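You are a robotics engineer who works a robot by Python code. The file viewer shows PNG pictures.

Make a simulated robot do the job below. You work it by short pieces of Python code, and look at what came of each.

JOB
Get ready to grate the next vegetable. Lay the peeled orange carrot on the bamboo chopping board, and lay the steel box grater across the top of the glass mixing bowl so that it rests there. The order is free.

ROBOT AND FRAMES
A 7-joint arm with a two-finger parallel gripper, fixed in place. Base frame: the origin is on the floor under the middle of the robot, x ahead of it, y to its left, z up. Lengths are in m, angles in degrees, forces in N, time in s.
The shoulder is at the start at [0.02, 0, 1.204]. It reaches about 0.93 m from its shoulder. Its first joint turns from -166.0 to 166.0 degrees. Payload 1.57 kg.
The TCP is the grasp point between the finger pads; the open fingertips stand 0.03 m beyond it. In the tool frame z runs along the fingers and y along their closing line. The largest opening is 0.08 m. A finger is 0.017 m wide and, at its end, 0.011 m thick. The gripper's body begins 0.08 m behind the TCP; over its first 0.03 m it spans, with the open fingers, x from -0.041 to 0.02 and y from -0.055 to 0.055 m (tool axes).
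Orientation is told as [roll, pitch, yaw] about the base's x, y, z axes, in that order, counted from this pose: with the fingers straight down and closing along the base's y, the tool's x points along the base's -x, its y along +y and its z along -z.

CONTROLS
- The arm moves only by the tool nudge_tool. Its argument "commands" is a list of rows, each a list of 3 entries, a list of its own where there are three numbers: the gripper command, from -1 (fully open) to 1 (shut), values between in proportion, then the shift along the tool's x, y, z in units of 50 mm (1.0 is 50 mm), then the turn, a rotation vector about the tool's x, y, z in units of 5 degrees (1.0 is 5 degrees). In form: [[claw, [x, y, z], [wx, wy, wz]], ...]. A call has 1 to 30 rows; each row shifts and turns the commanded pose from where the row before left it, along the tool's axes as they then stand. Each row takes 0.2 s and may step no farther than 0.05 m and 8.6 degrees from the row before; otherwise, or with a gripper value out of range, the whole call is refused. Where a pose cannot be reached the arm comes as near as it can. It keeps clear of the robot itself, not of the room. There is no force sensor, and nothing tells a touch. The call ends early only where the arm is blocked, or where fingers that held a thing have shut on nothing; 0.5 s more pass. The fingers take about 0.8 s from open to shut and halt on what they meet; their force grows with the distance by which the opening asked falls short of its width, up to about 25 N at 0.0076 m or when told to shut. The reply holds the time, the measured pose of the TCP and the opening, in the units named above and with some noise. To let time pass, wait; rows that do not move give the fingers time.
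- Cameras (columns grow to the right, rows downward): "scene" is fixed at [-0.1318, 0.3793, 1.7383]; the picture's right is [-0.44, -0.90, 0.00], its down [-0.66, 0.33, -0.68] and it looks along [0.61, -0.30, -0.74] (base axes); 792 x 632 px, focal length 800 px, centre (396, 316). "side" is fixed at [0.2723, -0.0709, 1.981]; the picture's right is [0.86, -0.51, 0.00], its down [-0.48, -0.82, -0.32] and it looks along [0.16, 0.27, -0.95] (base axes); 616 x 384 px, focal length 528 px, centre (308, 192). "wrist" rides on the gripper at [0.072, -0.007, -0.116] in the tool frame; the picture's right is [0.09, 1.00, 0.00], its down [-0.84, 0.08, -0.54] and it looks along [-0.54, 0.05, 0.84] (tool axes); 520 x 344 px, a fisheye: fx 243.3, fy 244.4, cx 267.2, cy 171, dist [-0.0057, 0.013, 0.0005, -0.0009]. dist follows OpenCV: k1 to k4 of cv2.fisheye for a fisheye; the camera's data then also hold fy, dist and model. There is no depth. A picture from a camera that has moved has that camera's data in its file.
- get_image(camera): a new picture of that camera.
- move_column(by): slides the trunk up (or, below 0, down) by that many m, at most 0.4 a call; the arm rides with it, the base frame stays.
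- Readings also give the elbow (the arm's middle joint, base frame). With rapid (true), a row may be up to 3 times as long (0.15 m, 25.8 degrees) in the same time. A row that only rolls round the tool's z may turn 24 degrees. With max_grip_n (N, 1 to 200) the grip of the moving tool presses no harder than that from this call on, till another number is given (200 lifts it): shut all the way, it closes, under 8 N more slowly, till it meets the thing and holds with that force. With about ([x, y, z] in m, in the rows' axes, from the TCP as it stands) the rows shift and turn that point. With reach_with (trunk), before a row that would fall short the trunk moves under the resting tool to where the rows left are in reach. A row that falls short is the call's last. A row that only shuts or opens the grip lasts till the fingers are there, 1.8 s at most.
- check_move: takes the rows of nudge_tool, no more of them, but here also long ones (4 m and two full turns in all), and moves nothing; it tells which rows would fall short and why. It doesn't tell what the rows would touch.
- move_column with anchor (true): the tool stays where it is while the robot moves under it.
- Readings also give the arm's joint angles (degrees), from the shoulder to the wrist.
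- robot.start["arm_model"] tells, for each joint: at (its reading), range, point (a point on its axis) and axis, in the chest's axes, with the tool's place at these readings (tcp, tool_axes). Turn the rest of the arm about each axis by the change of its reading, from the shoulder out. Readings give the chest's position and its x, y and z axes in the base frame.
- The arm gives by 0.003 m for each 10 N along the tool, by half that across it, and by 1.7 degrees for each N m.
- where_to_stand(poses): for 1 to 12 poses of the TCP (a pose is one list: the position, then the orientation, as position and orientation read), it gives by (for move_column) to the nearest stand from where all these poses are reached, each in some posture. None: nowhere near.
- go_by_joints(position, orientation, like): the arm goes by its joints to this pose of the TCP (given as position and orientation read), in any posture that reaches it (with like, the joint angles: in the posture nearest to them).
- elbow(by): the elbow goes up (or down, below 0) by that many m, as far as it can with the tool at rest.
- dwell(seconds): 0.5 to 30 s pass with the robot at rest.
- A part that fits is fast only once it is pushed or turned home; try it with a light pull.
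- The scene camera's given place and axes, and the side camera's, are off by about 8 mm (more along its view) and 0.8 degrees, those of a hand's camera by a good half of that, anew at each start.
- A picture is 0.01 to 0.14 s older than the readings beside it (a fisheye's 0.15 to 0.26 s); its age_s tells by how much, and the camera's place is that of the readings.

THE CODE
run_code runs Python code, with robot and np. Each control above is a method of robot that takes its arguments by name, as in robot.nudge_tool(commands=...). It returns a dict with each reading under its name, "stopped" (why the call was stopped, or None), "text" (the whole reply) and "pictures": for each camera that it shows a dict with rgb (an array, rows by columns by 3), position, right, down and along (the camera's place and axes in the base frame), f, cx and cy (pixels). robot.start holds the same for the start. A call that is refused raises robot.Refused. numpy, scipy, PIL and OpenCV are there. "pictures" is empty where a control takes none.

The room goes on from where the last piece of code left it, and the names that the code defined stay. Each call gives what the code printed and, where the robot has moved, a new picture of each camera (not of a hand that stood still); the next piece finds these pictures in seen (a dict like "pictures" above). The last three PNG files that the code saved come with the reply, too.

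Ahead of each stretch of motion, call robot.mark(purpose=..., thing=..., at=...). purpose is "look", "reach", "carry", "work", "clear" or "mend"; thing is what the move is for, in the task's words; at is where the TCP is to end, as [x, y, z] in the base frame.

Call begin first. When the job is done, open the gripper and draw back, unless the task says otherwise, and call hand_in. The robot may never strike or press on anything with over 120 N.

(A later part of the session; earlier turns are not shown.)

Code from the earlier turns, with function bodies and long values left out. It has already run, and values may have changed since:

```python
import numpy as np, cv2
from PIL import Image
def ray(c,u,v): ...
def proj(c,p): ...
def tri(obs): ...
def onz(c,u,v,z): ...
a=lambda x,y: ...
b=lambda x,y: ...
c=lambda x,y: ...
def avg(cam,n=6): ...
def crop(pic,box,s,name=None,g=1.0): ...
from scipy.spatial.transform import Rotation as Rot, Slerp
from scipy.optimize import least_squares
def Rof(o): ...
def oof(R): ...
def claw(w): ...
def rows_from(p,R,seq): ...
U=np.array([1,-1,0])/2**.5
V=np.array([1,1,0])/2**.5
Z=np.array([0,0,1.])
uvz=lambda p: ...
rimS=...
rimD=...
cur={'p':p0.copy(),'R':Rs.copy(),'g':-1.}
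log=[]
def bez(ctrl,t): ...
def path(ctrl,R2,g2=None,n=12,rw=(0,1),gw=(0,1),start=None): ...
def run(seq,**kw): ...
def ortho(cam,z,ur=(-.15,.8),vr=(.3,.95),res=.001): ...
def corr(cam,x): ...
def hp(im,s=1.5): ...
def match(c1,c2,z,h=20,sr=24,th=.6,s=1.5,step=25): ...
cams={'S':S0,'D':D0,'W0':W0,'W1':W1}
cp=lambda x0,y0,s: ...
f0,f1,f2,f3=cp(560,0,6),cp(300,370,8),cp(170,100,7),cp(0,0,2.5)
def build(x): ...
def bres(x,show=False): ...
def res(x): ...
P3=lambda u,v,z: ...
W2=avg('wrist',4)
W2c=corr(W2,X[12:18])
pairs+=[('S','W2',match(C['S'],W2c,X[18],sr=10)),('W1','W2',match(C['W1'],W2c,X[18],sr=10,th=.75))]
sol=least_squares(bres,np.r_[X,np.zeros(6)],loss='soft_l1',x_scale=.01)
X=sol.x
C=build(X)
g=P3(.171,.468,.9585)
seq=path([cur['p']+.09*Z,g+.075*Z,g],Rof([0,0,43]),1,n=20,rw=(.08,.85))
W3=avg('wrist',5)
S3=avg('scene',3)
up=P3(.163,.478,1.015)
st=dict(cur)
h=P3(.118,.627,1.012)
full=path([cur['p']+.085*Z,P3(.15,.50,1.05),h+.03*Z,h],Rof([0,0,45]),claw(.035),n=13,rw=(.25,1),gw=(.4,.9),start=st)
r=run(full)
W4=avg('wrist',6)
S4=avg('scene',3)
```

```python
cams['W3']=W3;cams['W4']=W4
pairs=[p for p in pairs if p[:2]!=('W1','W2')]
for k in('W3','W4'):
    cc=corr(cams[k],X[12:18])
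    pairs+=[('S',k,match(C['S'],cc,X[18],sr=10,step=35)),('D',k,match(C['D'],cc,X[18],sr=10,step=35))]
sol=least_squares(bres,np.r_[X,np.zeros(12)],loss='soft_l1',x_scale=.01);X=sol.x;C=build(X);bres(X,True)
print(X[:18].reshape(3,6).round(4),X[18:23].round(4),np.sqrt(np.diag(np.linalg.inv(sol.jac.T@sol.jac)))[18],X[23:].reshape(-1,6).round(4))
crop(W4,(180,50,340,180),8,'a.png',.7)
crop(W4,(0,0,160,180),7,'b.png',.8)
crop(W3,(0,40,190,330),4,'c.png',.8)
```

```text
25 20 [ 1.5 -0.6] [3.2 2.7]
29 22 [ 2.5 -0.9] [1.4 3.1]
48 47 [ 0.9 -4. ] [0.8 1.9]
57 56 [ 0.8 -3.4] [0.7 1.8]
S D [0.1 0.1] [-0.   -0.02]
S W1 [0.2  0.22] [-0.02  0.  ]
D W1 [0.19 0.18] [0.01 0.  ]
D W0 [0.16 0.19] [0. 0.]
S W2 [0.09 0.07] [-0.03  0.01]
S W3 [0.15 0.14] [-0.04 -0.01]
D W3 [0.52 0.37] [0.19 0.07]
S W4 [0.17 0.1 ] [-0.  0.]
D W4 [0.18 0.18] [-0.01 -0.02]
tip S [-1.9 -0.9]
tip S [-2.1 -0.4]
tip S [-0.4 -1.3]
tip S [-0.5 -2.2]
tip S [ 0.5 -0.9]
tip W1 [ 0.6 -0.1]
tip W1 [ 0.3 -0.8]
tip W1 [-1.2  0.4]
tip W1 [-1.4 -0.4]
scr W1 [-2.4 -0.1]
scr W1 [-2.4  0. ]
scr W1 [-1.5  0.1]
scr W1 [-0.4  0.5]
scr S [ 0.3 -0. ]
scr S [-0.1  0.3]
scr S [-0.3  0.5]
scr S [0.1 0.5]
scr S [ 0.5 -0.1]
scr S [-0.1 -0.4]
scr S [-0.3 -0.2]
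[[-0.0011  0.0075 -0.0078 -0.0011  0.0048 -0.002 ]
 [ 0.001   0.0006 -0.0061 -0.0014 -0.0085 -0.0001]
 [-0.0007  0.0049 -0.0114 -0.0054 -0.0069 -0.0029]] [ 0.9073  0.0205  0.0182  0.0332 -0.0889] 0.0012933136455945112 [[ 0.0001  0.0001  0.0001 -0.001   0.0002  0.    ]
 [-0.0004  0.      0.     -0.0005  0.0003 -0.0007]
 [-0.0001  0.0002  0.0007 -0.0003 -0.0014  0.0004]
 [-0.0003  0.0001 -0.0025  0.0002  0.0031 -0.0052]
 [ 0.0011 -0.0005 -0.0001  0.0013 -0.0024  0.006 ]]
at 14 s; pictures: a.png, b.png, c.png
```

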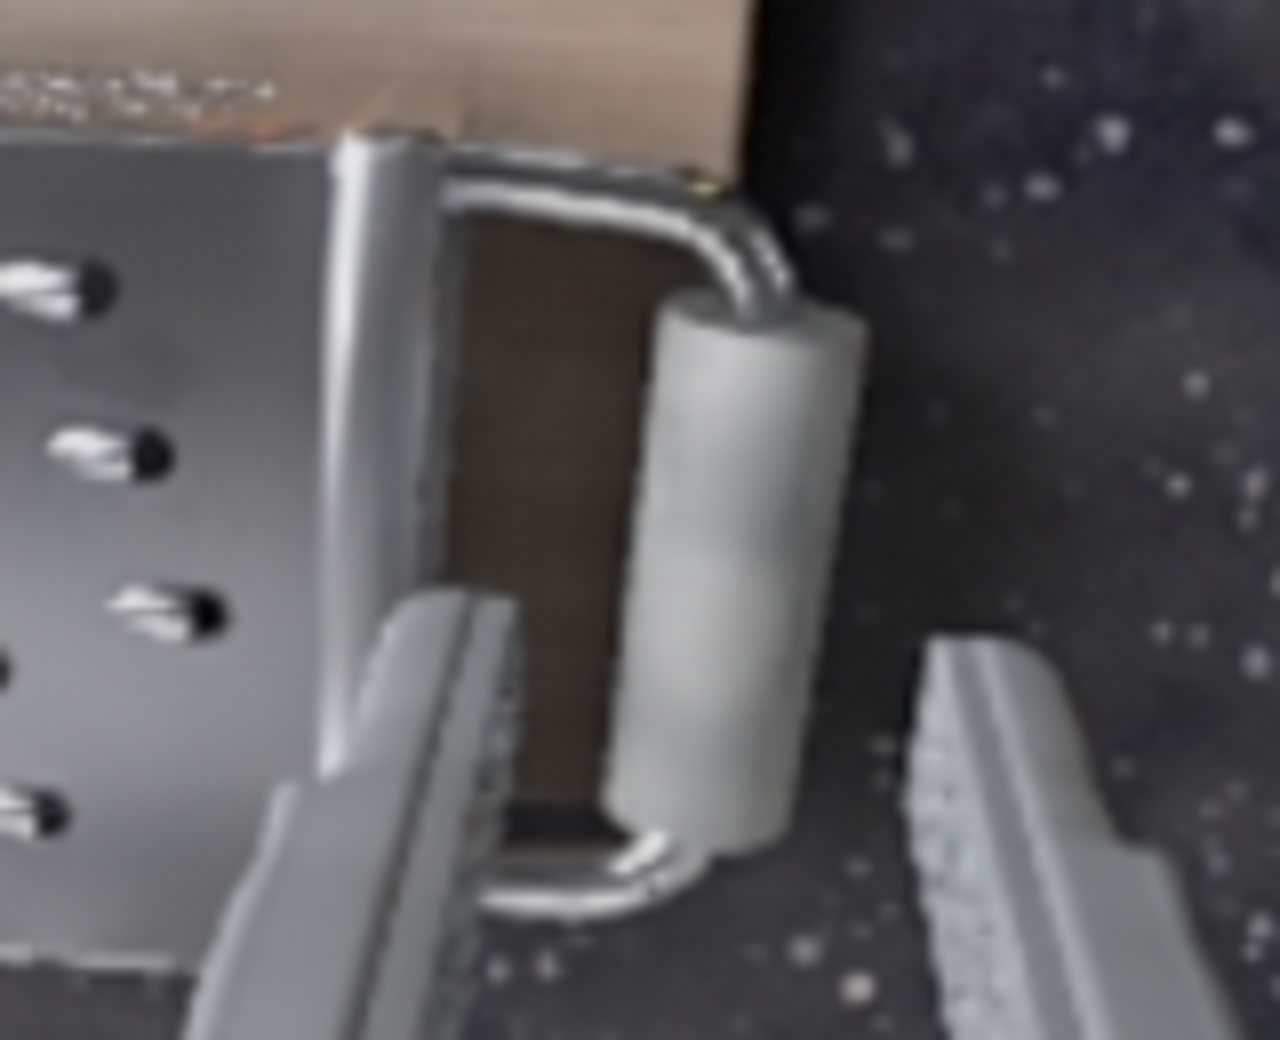

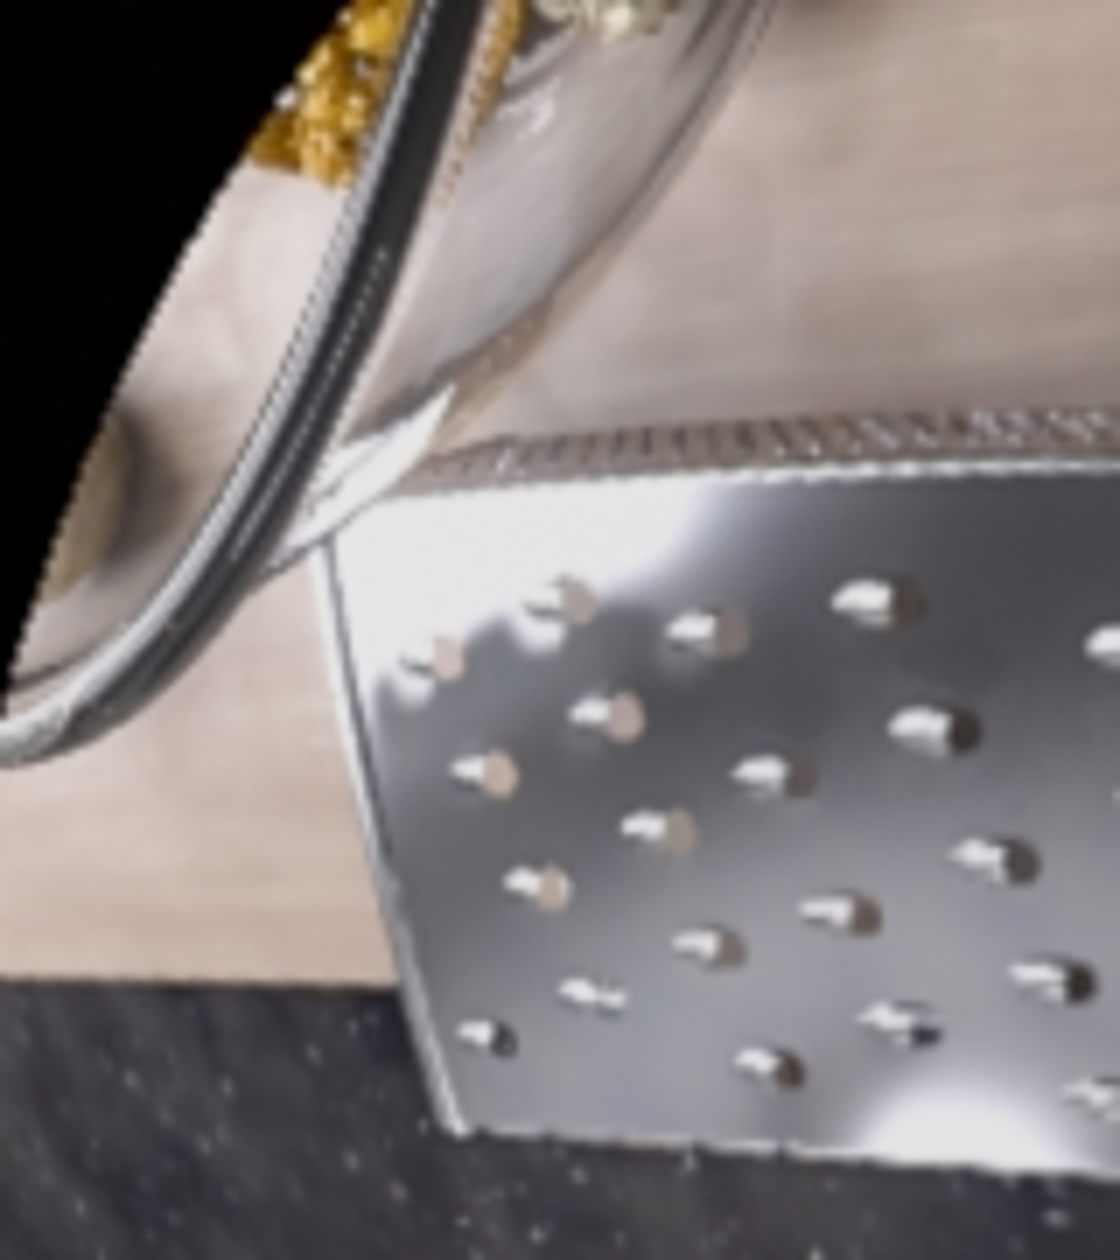

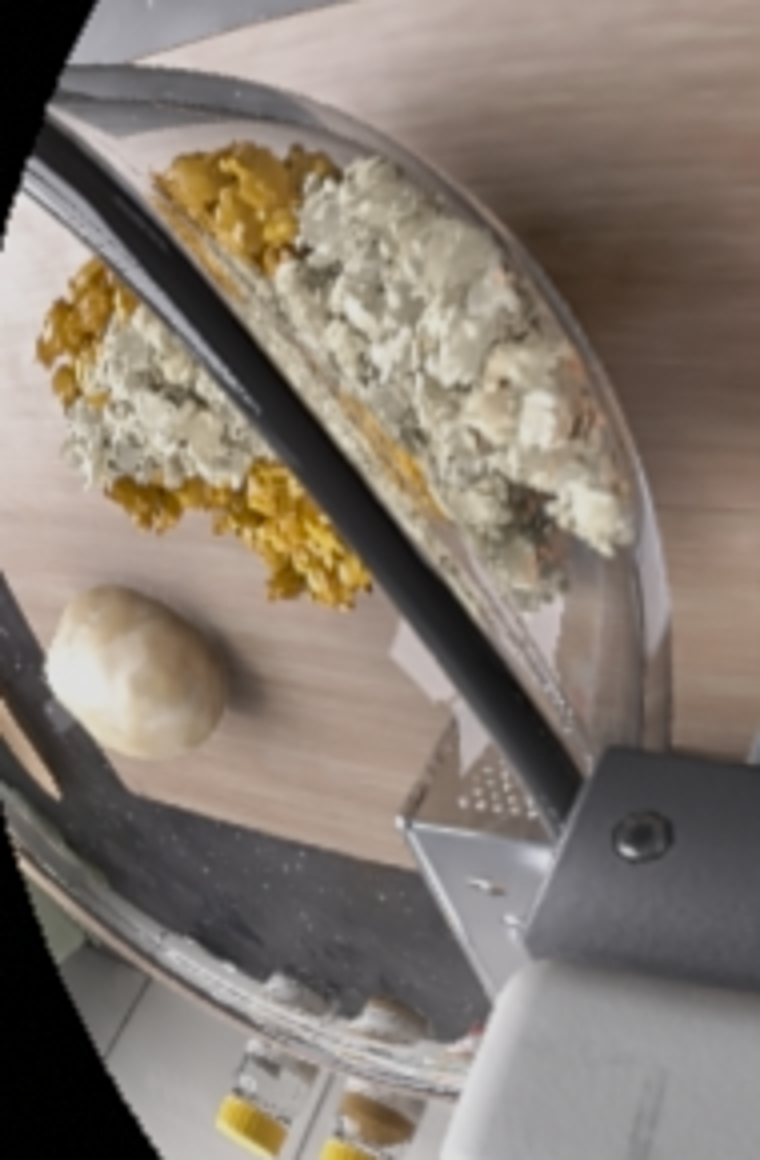

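```python
ha,hb,hc=cp(180,50,8),cp(0,0,7),cp(0,40,4)
sa,db=cp(135,320,10),cp(295,95,9)
G={'grip near end':[(C['W4'],ha(762,312)),(C['S'],sa(582,725)),(C['D'],db(128,375))],
'top near corner':[(C['W4'],ha(440,140)),(C['S'],sa(826,478)),(C['D'],db(238,450))],
'top far corner':[(C['S'],sa(165,272)),(C['D'],db(340,102))],
'bot near corner':[(C['W4'],ha(463,100)),(C['S'],sa(845,640)),(C['D'],db(240,498))],
'wide far':[(C['W4'],hb(447,1135)),(C['S'],a(318,311)),(C['D'],db(1120,274))],
'wide near':[(C['W3'],hc(398,822)),(C['S'],a(545,371)),(C['D'],db(1025,657))],
'wide near bot':[(C['W3'],hc(456,712)),(C['S'],a(556,442)),(C['D'],db(996,718))],
}
GP={}
for k,v in G.items():
    p,e=tri(v);GP[k]=p;print(k,uvz(p),e)
for q in [(660,310),(866,325),(606,790),(790,825)]: print(uvz(onz(C['W4'],*ha(*q),.941)))
for q in [(436,250),(418,560)]: print(uvz(onz(C['W4'],*ha(*q),.958)))
for q in [(468,250),(445,560)]: print(uvz(onz(C['W4'],*ha(*q),.924)))
for q in [(517,598),(928,638),(395,610),(1045,670)]: print('tip',uvz(onz(C['W4'],*ha(*q),.981)))
rimW3=[hc(*q) for q in [(40,150),(130,245),(250,380),(350,500),(450,640),(560,795),(100,895),(200,980),(300,1035),(420,1072)]]
rimW4=[hb(*q) for q in [(445,20),(380,200),(300,420),(215,585),(120,690),(30,740)]]
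rimW0=[c(*q) for q in [(150,730),(200,630),(280,555),(370,524),(450,555),(487,625),(465,720),(400,805),(320,858),(240,868)]]
th=np.linspace(0,2*np.pi,2000)
def rres(x):
    ring=x[:3]+x[3]*np.c_[np.cos(th),np.sin(th),0*th];out=[]
    for k,L in(('S',rimS),('D',rimD),('W3',rimW3),('W4',rimW4),('W0',rimW0)):
        for q in L:
            o,d=ray(C[k],*q);dd=np.linalg.norm(np.cross(ring-o,d),axis=1);i=dd.argmin()
            n=np.cross(d,[-np.sin(th[i]),np.cos(th[i]),0]);out.append((ring[i]-o)@n/np.linalg.norm(n))
    return out
rr=least_squares(rres,[.574,.112,1.027,.0995]);print(uvz(rr.x[:3]),rr.x[3],np.round(rr.fun*1000,1));BW=rr.x
```

```text
grip near end [0.1173 0.6014 0.9399] [array([-0.1,  0.3]), array([-0. , -0.1]), array([-0.1,  0.1])]
top near corner [0.1496 0.5817 0.9583] [array([-0.3, -1. ]), array([-0.5,  0.2]), array([ 0.1, -0.1])]
top far corner [0.1513 0.675  0.9606] [array([-0., -0.]), array([-0.,  0.])]
bot near corner [0.1503 0.5837 0.9245] [array([1. , 0.8]), array([ 0.7, -0.2]), array([0.1, 0. ])]
wide far [0.3411 0.6735 0.9655] [array([0.4, 0. ]), array([ 0. , -0.4]), array([-0.1,  0.1])]
wide near [0.3372 0.5726 0.9669] [array([-1.2, -1.2]), array([-0.8, -0.2]), array([-0.4, -0.2])]
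wide near bot [0.3376 0.5718 0.9272] [array([-0.2, -0.7]), array([-0.6, -0.5]), array([-0.2,  0.1])]
[0.1278 0.6016 0.941 ]
[0.1064 0.6013 0.941 ]
[0.1297 0.6581 0.941 ]
[0.1081 0.6609 0.941 ]
[0.1493 0.5931 0.958 ]
[0.15   0.6249 0.958 ]
[0.1498 0.6002 0.924 ]
[0.151  0.6378 0.924 ]
tip [0.1382 0.619  0.981 ]
tip [0.1017 0.6196 0.981 ]
tip [0.149  0.6209 0.981 ]
tip [0.0907 0.6216 0.981 ]
[0.3269 0.4851 1.0273] 0.09956466919134495 [ 0.2  2.   0.9  0.5  1.1  0.3 -0.3  0.6 -0.6  0.6  1.3  1.5  1.   0.2
 -0.3  0.1 -0.4 -2.4 -2.3  0.1  1.3  0.8 -1.2 -3.5 -3.7 -3.5 -0.2 -0.3
 -0.5  0.8  1.1  0.9  1.2  0.3  3.8  0.9  0.2  0.6  1.3  1.8  1.   0.2
 -0.1 -0.8  1.2  0.5 -1.3 -2.1  0.3 -1.6  0.6  1.7  0.5  2.5]
at 14 s; pictures: none, as the robot has not moved
```

```python
g=P3(.1168,.6295,.957)
cur['p']=np.array(log[-1]['position']);cur['R']=Rof(log[-1]['orientation'])
robot.mark(purpose='reach',thing='steel box grater',at=g.tolist())
seq=path([g+.045*Z,g+.03*Z,g],Rof([0,0,43.6]),claw(.029),n=7,rw=(0,.4),gw=(0,.04))
r=run(seq)
W5=avg('wrist',5);S5=avg('scene',3);D5=avg('side',3);crop(W5,(160,40,380,240),6,'a.png',.7);crop(S5,(110,300,260,430),8,'b.png',.7)
```

```text
t: 16.1
position: [0.5286, 0.3619, 0.9589]
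orientation: [-0.1, -0.2, 43.5]
width: 0.0292
joint angles: [-18.8, 64.1, 32.7, 66.2, -34.8, 58.8, 10.6]
elbow: [0.3319, 0.1252, 1.3379]
joints allow a turn about the tool's z of: [200.0, -190.0]
trunk travel left (down, up): [-0.384, 0.096]
chest position: [-0.0001, -0.0023, 1.2045]
chest axes: [[1.0, 0.0, 0.0], [0.0, 1.0, 0.0], [0.0, 0.0, 1.0]]
aim [0.5277 0.3625 0.957 ] [ 0.   0.  43.6] uvz [0.1179 0.6297 0.9589]
at 16 s; pictures: scene, wrist, side, a.png, b.png
```

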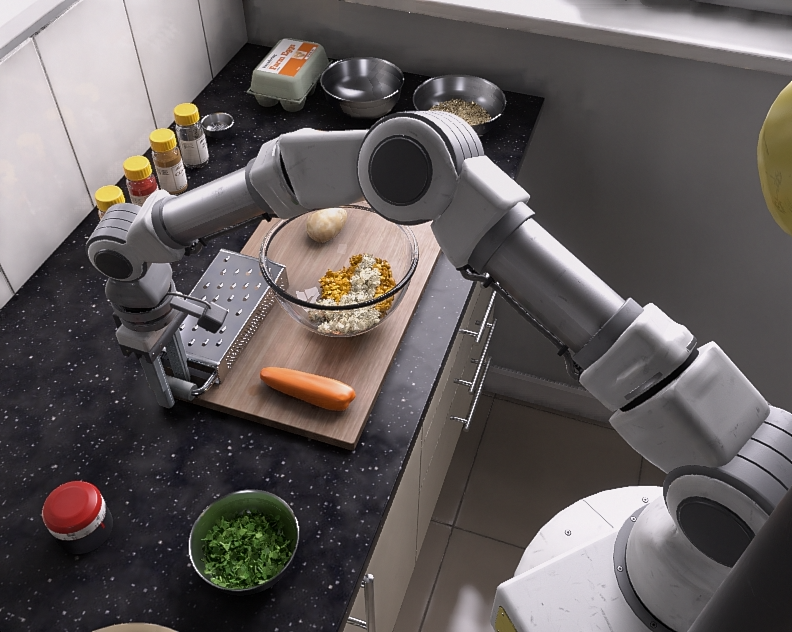

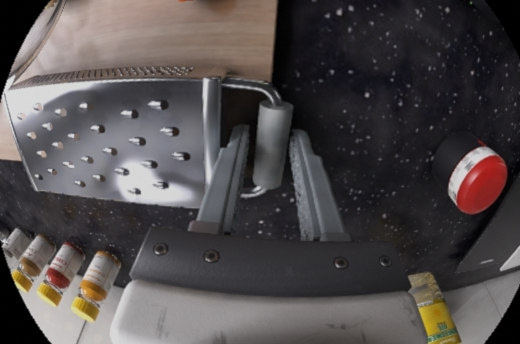

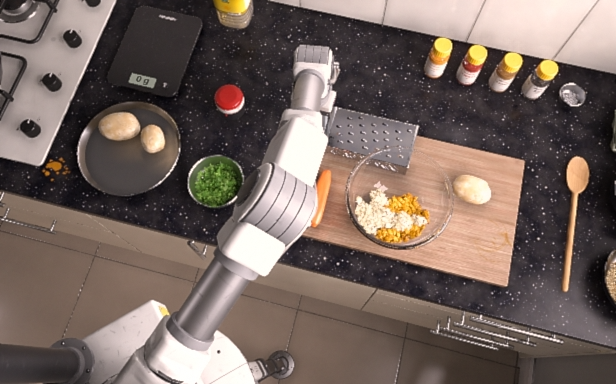

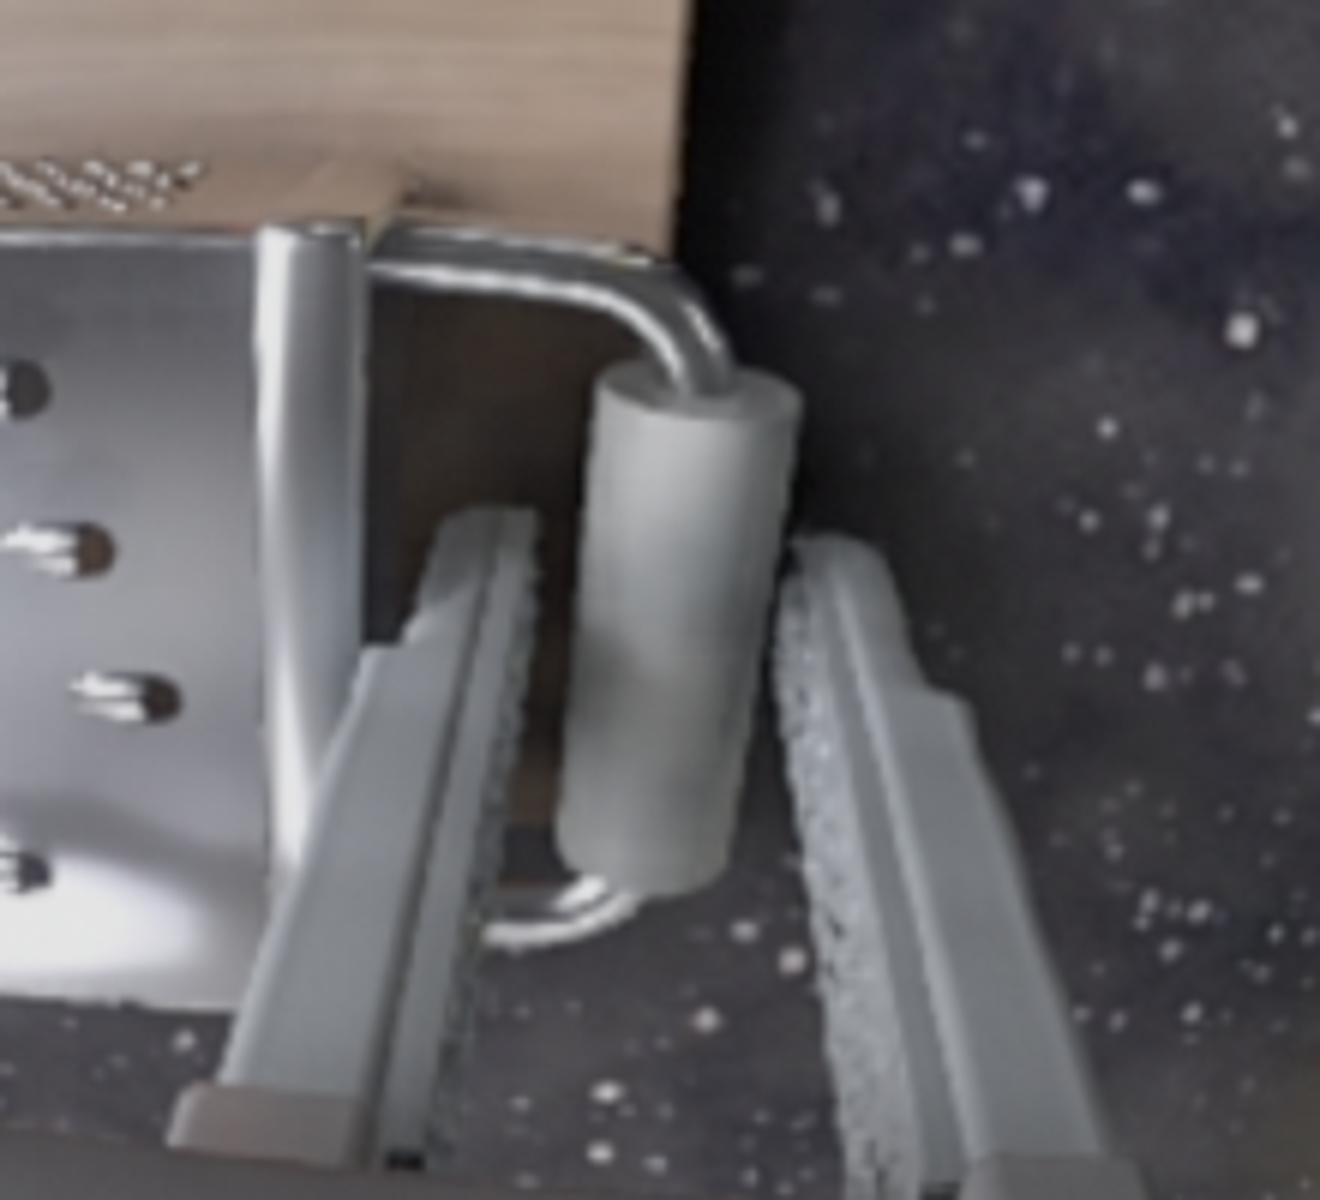

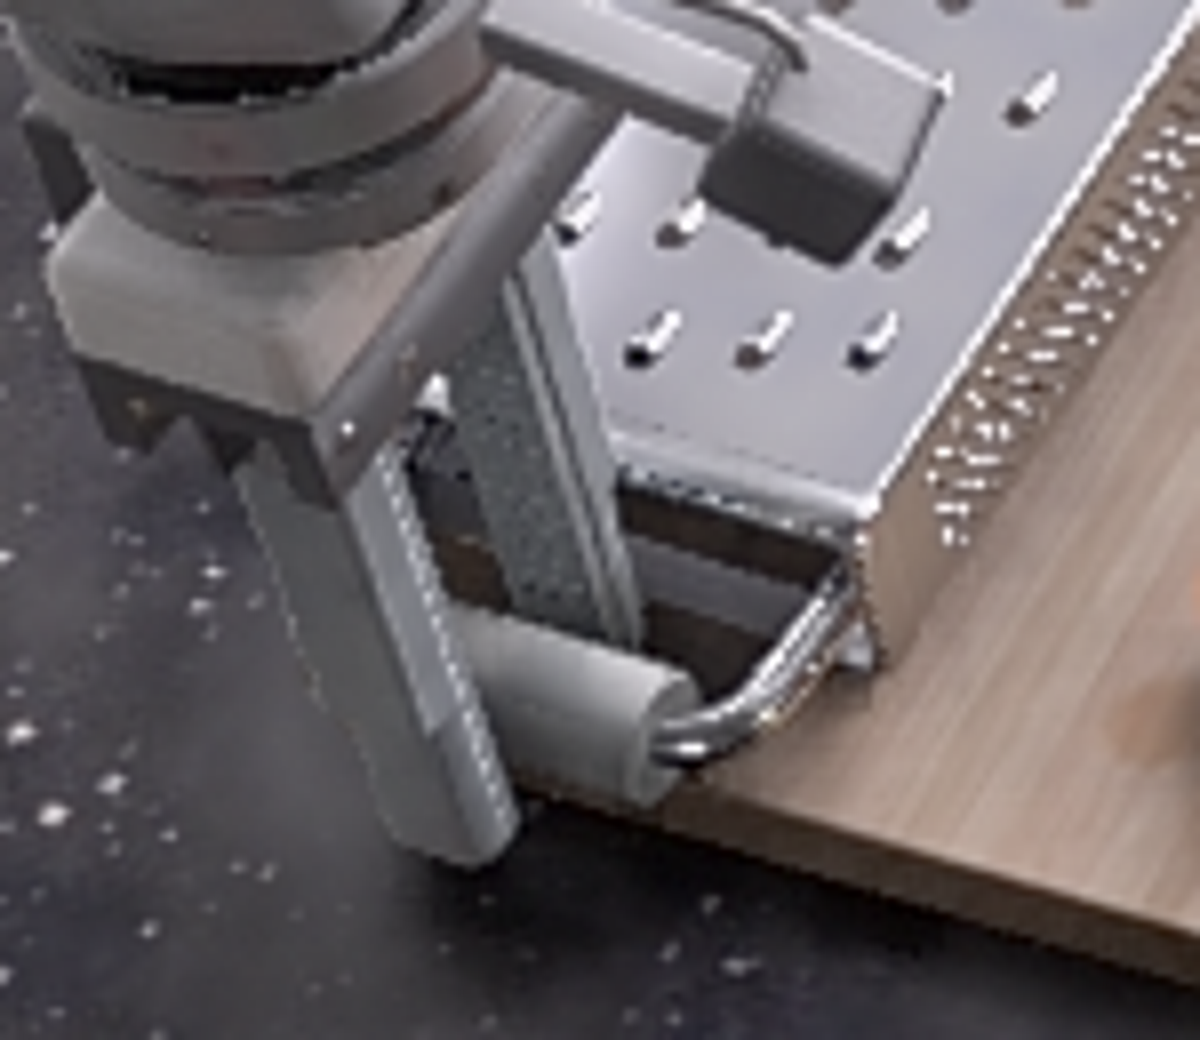

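```python
r=robot.nudge_tool(commands=[[1,[0,0,0],[0,0,0]]],max_grip_n=200);cur['g']=1.;print(r['text'])
TG=(np.array(r['position']),Rof(r['orientation']))
W6=avg('wrist',5);S6=avg('scene',3);D6=avg('side',3)
if .012<r['width']<.026:
    cur['p'],cur['R']=TG
    g=cur['p']+.024*V+.026*Z
    robot.mark(purpose='carry',thing='steel box grater',at=P3(.2,.487,1.067).tolist())
    r=run(path([cur['p']+.005*V+.012*Z,g],cur['R'],1,n=6))
    W7=avg('wrist',4);S7=avg('scene',3);D7=avg('side',3)
    Image.fromarray(np.vstack([np.array(crop(w,(0,40,380,240),3.5,g=.7)) for w in(W6,W7)])).save('a.png')
    Image.fromarray(np.hstack([np.array(crop(w,(90,210,320,430),4,g=.7)) for w in(S6,S7)])).save('b.png')
```

```text
t: 16.7
position: [0.5285, 0.3618, 0.9589]
orientation: [-0.1, -0.2, 43.5]
width: 0.0204
joint angles: [-18.8, 64.1, 32.7, 66.2, -34.8, 58.8, 10.6]
elbow: [0.3319, 0.1252, 1.3379]
joints allow a turn about the tool's z of: [200.0, -190.0]
trunk travel left (down, up): [-0.384, 0.096]
chest position: [-0.0001, -0.0023, 1.2045]
chest axes: [[1.0, 0.0, 0.0], [0.0, 1.0, 0.0], [0.0, 0.0, 1.0]]
t: 18.3
position: [0.5444, 0.3781, 0.9845]
orientation: [-0.4, -0.5, 43.4]
width: 0.0203
joint angles: [-20.9, 65.4, 33.1, 58.0, -33.7, 64.4, 8.4]
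elbow: [0.3302, 0.1376, 1.3285]
joints allow a turn about the tool's z of: [190.0, -190.0]
trunk travel left (down, up): [-0.384, 0.096]
chest position: [0.0, -0.0022, 1.2045]
chest axes: [[1.0, 0.0, -0.0001], [0.0, 1.0, -0.0001], [0.0001, 0.0001, 1.0]]
aim [0.5455 0.3788 0.9849] [-0.1 -0.2 43.5] uvz [0.1176 0.6523 0.9845]
at 18 s; pictures: scene, wrist, side, a.png, b.png
```

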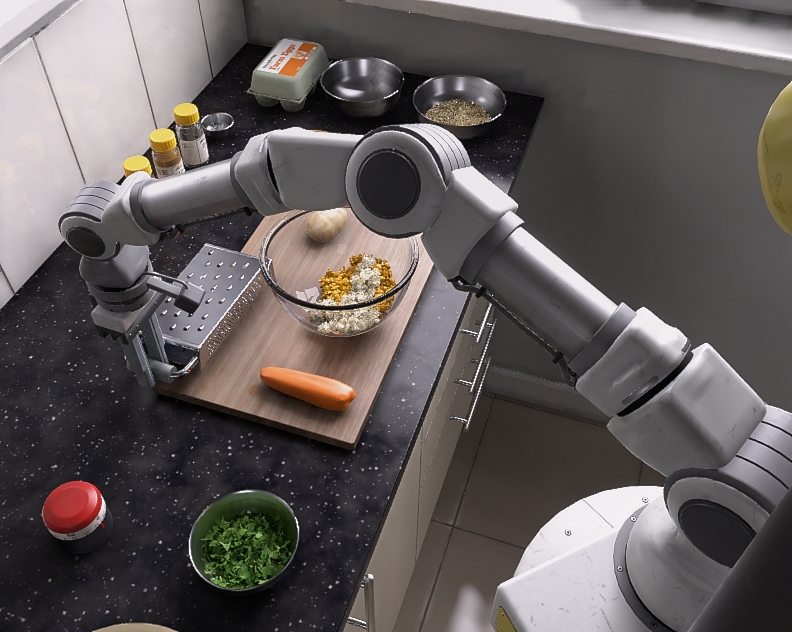

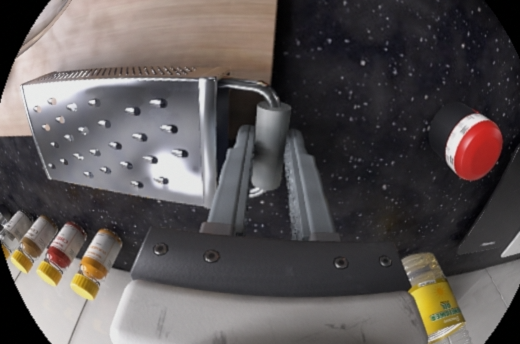

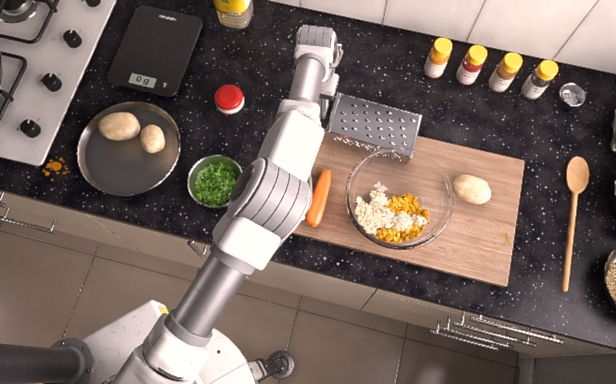

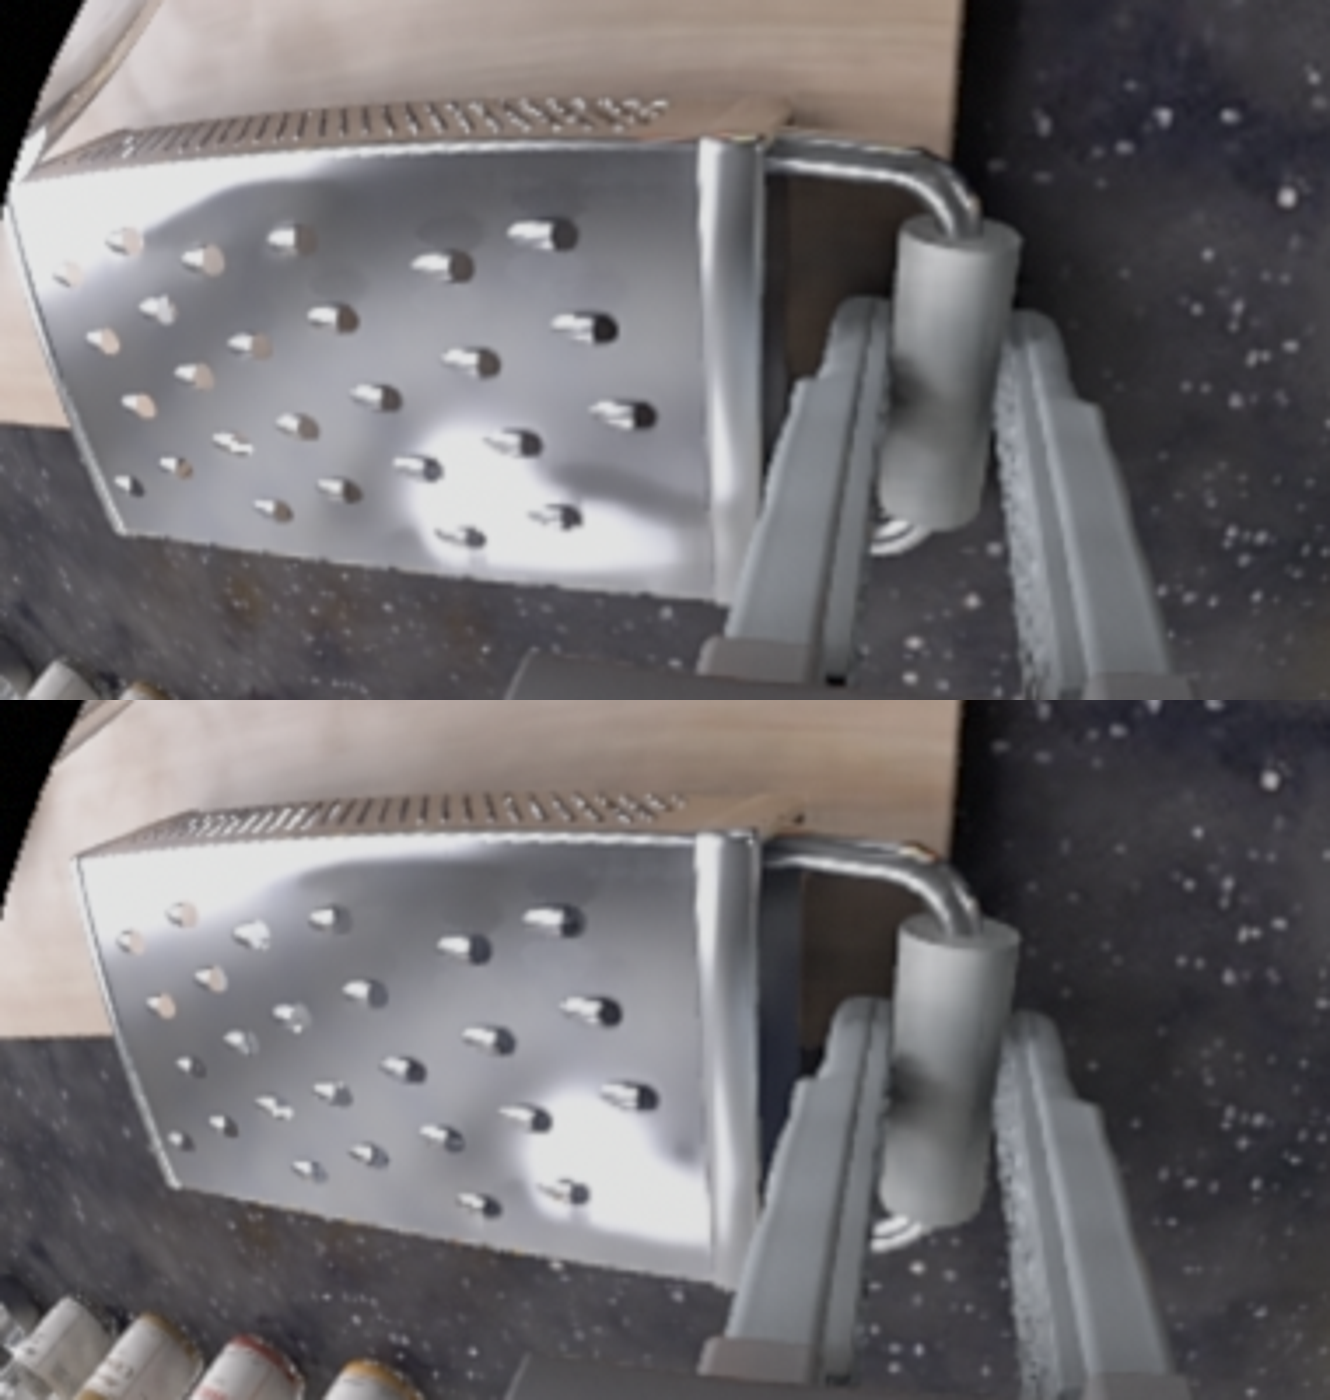

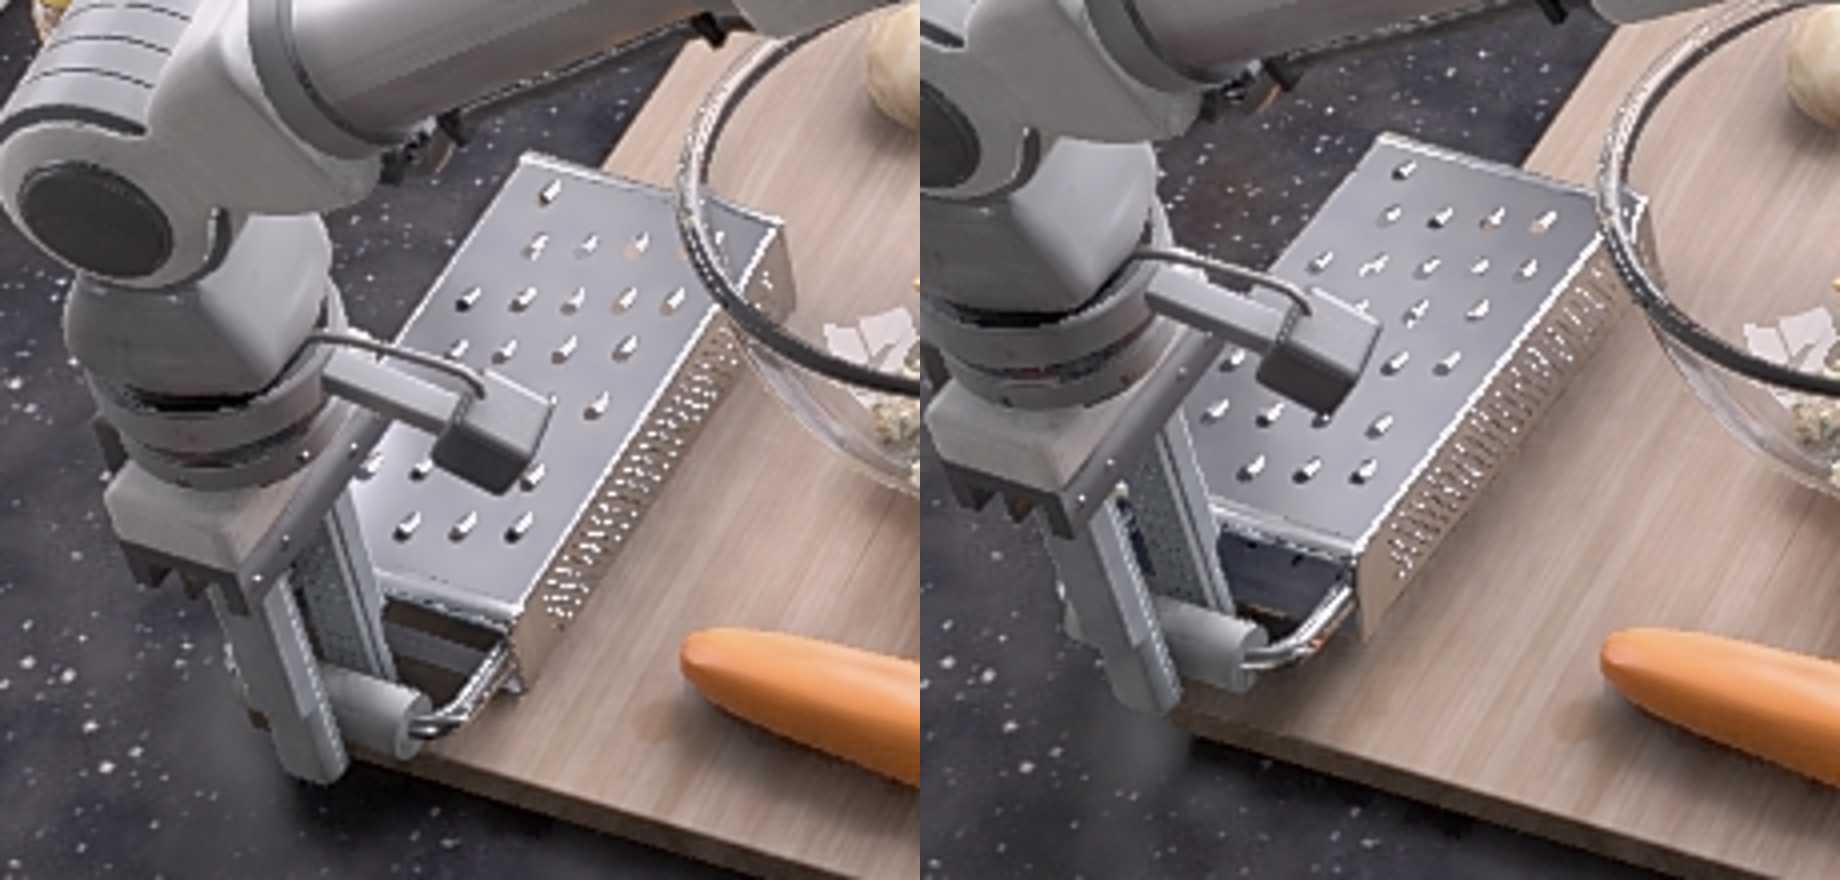

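```python
crop(D7,(300,80,440,180),9,'a.png',.8)
crop(S7,(120,230,290,400),7,'b.png',.7)
s7=cp(90,210,4)
for q in [(1380-920,131),(1648-920,199),(1357-920,562),(1365-920,640)]:
    print(q,[uvz(onz(C['S'],*s7(*q),z)) for z in (.967,.98)])
```

```text
(460, 131) [array([0.3431, 0.6994, 0.967 ]), array([0.3311, 0.6906, 0.98  ])]
(728, 199) [array([0.3422, 0.5945, 0.967 ]), array([0.3302, 0.5874, 0.98  ])]
(437, 562) [array([0.1617, 0.6114, 0.967 ]), array([0.1527, 0.604 , 0.98  ])]
(445, 640) [array([0.1346, 0.5941, 0.967 ]), array([0.126, 0.587, 0.98 ])]
at 18 s; pictures: a.png, b.png
```

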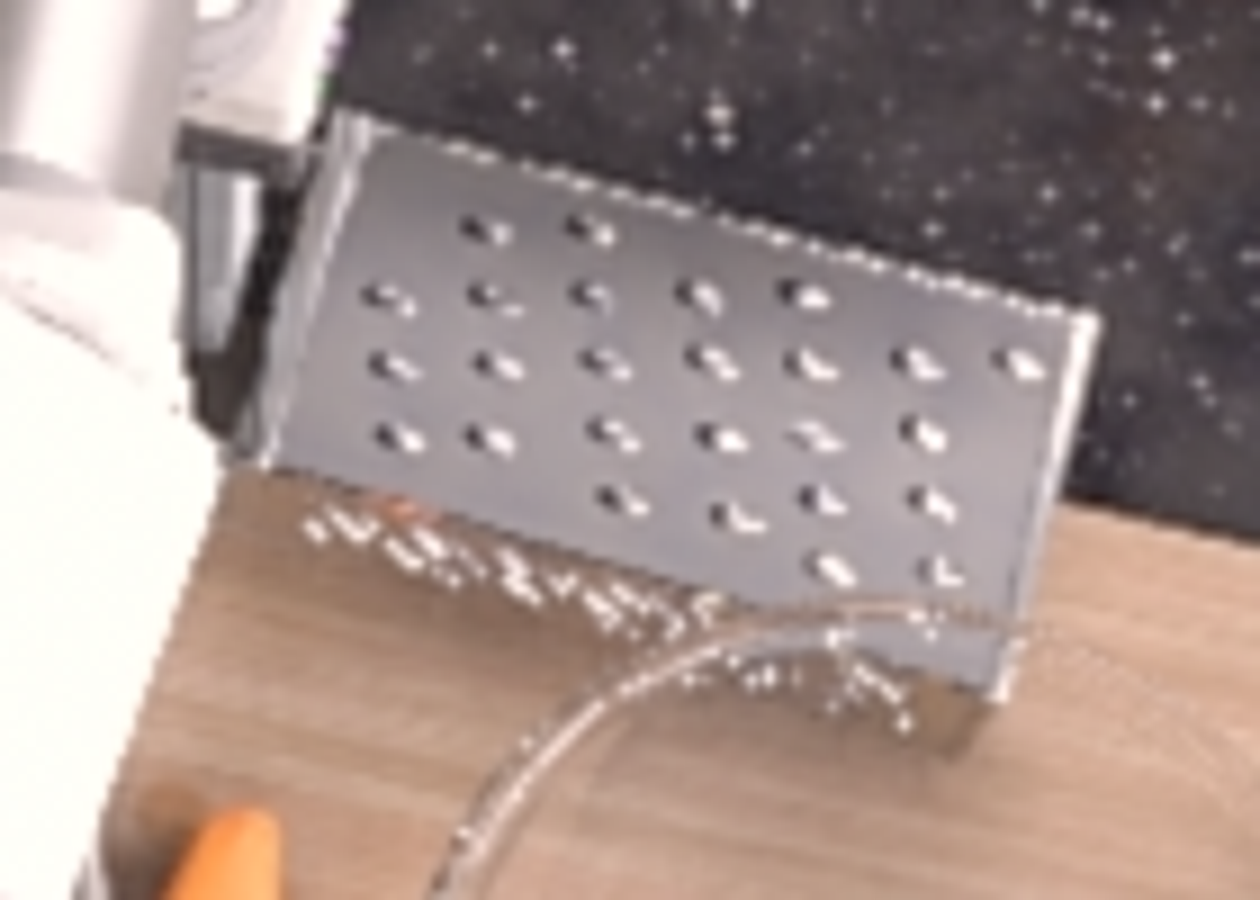

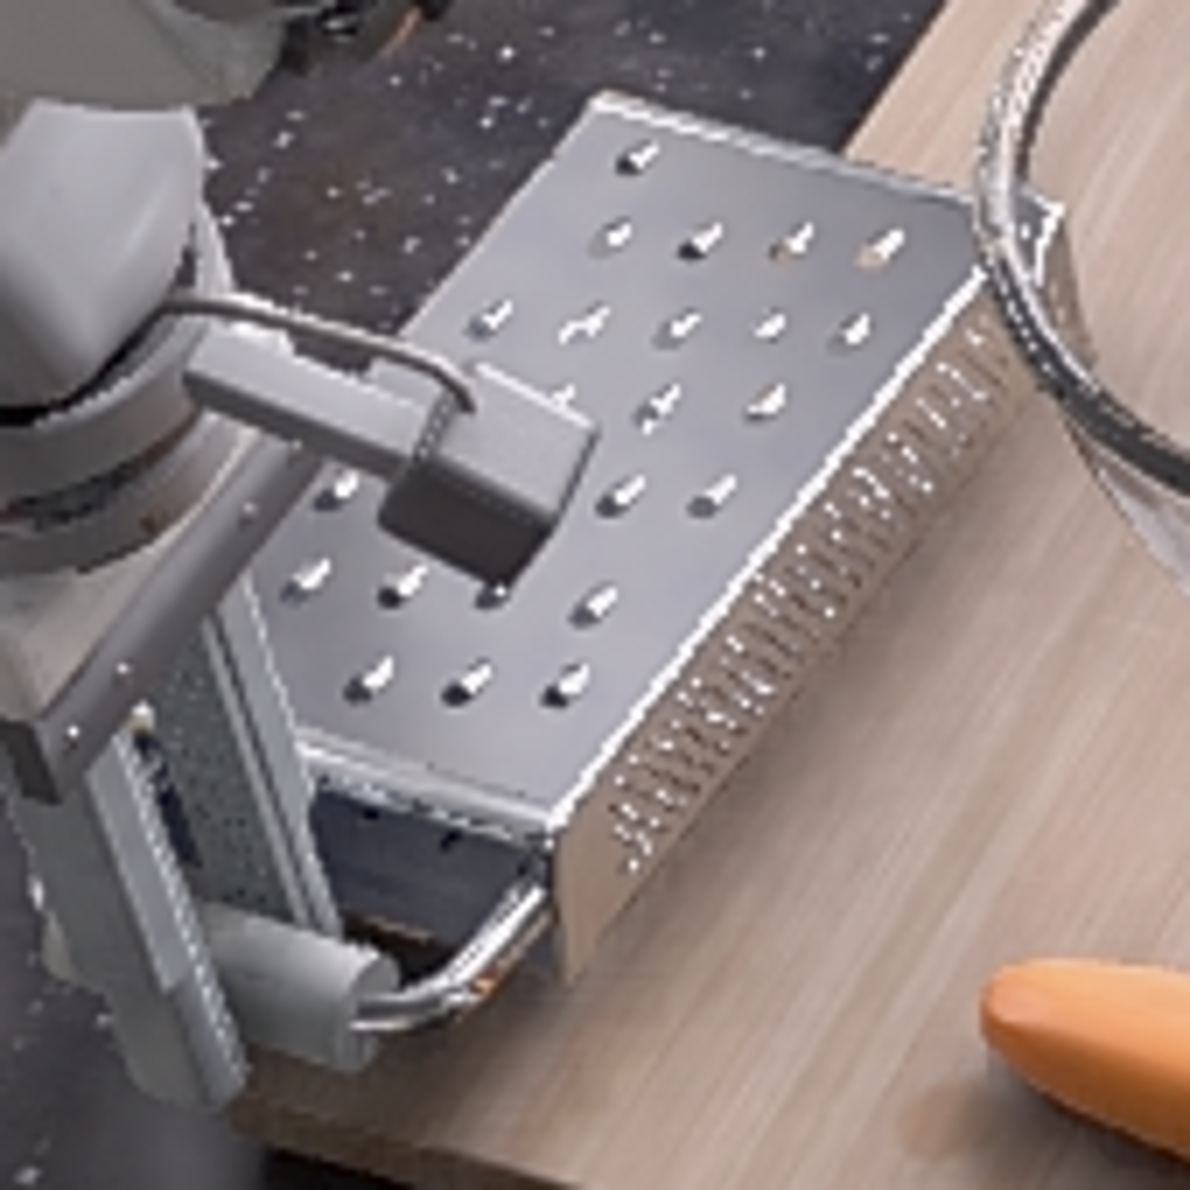

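```python
d7,s7=cp(300,80,9),cp(120,230,7)
for k,v in {'wide far':[(C['S'],s7(597,90)),(C['D'],d7(1103,315))],'wide near':[(C['S'],s7(1064,205)),(C['D'],d7(1008,702))],'wide near bot':[(C['S'],s7(1097,368)),(C['D'],d7(966,762))],'top near':[(C['S'],s7(553,845)),(C['D'],d7(225,460))]}.items():
    p,e=tri(v);print(k,uvz(p),e)
w=cp(0,40,3.5)
Wc=corr(W6,X[12:18])
for q6,q7,pt in [((122,535),(174,488),GP['wide far']),((5,185),(76,158),GP['wide near'])]:
    H=P3(.118,.6295,.940)
    print(w(*q6),w(*q7),[(t,proj(Wc,H+Rot.from_rotvec(V*np.radians(t)).apply(pt-H)).round(1)) for t in(0,3,5,6,7,8)])
```

```text
wide far [0.3429 0.6989 0.9672] [array([-0., -0.]), array([-0.,  0.])]
wide near [0.3397 0.5935 0.9708] [array([-0.4, -0.2]), array([-0. ,  0.3])]
wide near bot [0.337  0.5921 0.9293] [array([-1.8, -0.8]), array([-0.2,  1.3])]
top near [0.1512 0.6035 0.9816] [array([-0.2, -0.1]), array([-0. ,  0.1])]
(34.357142857142854, 192.35714285714286) (49.214285714285715, 178.92857142857142) [(0, array([ 35.1, 191.5])), (3, array([ 41.5, 184.3])), (5, array([ 45.8, 179.8])), (6, array([ 48. , 177.6])), (7, array([ 50.2, 175.4])), (8, array([ 52.4, 173.3]))]
(0.9285714285714286, 92.35714285714286) (21.214285714285715, 84.64285714285714) [(0, array([-1. , 90.9])), (3, array([ 8.5, 86.4])), (5, array([14.7, 83.5])), (6, array([17.8, 82.1])), (7, array([20.9, 80.8])), (8, array([24. , 79.5]))]
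at 18 s; pictures: none, as the robot has not moved
```

```python
HT=np.array([0,0,.020])      # handle centre in the tool frame
LW,NB=.2215,-.0175           # wide bottom edge in the grater frame
def dirs(az):
    d=np.array([np.cos(np.radians(az)),np.sin(np.radians(az)),0]);return d,np.cross(Z,d)
def tool(H,az,gam):
    d,s=dirs(az);R=Rot.from_rotvec(s*np.radians(gam)).as_matrix()@Rof([0,0,az+90])
    return (H-R@HT,R,1.)
def gpt(az,th,x,n,y=0):
    d,s=dirs(az);t=np.radians(th)
    return x*(np.cos(t)*d-np.sin(t)*Z)+n*(np.sin(t)*d+np.cos(t)*Z)+y*s
def ease(n,a=.25,b=.3):
    vel=np.minimum(1,np.minimum((np.arange(n)+.5)/(a*n),(n-np.arange(n)-.5)/(b*n)));return np.cumsum(vel)/vel.sum()
sm=lambda x:(lambda t:t*t*(3-2*t))(np.clip(x,0,1))
H0=cur['p']+cur['R']@HT;rel=6.6;az0=-46.5
ze=(H0+gpt(az0,rel,LW,NB))[2];print(uvz(H0),ze)
seq1=[]
for s in ease(20):
    th_=rel+(65-rel)*min(1,s/.92)
    H=P3(H0@U+(.075-H0@U)*sm(s),H0@V+(.617-H0@V)*sm((s-.4)/.6),0)
    H[2]=ze-gpt(az0,th_,LW,NB)[2]+.022*np.clip((s-.87)/.13,0,1)
    seq1.append(tool(H,az0,th_-rel));print(round(th_,1),uvz(H),uvz(H+gpt(az0,th_,LW,NB)))
BC=np.r_[BW[:2],1.031];azF=-85
def onrim(az,th,over,gap=0):
    return BC+dirs(az)[0]*.0995-gpt(az,th,LW-over,NB-gap)
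rest=[tool(H+.05*Z,az0-8,58),tool(H+.12*Z,az0-25,58),tool(onrim(azF,65,0)+.04*Z,azF,58)]+[tool(onrim(azF,t,.012),azF,t-rel) for t in(65,50,35,20,0)]
print(robot.check_move(commands=rows_from(cur['p'],cur['R'],seq1+rest))['text'])
```

```text
[0.1178 0.653  0.9647] 0.9218579612633645
7.0 [0.1178 0.653  0.9664] [0.3354 0.6473 0.9219]
8.4 [0.1177 0.653  0.9713] [0.3343 0.6474 0.9219]
10.5 [0.1173 0.653  0.9796] [0.3318 0.6474 0.9219]
13.6 [0.1164 0.653  0.991 ] [0.3275 0.6475 0.9219]
17.5 [0.1144 0.653  1.0053] [0.3203 0.6477 0.9219]
21.9 [0.1115 0.653  1.0208] [0.3104 0.6478 0.9219]
26.3 [0.108  0.653  1.0357] [0.2988 0.648  0.9219]
30.7 [0.104  0.653  1.0499] [0.2855 0.6483 0.9219]
35.1 [0.0997 0.6524 1.0634] [0.2709 0.6479 0.9219]
39.4 [0.0953 0.6495 1.0761] [0.2552 0.6453 0.9219]
43.8 [0.0909 0.6448 1.0878] [0.2386 0.6409 0.9219]
48.2 [0.0868 0.639  1.0986] [0.2213 0.6355 0.9219]
52.6 [0.083  0.6329 1.1084] [0.2037 0.6297 0.9219]
56.9 [0.0797 0.6269 1.1171] [0.1859 0.6241 0.9219]
61.0 [0.0774 0.6222 1.124 ] [0.1696 0.6198 0.9219]
64.2 [0.076  0.6193 1.1354] [0.1565 0.6172 0.9283]
65.0 [0.0753 0.6178 1.1432] [0.1531 0.6157 0.9351]
65.0 [0.0751 0.6172 1.1481] [0.1528 0.6151 0.94  ]
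65.0 [0.075 0.617 1.151] [0.1527 0.615  0.9429]
65.0 [0.075 0.617 1.152] [0.1527 0.615  0.9439]
every row is in reach
at 18 s; pictures: scene, wrist, side
```

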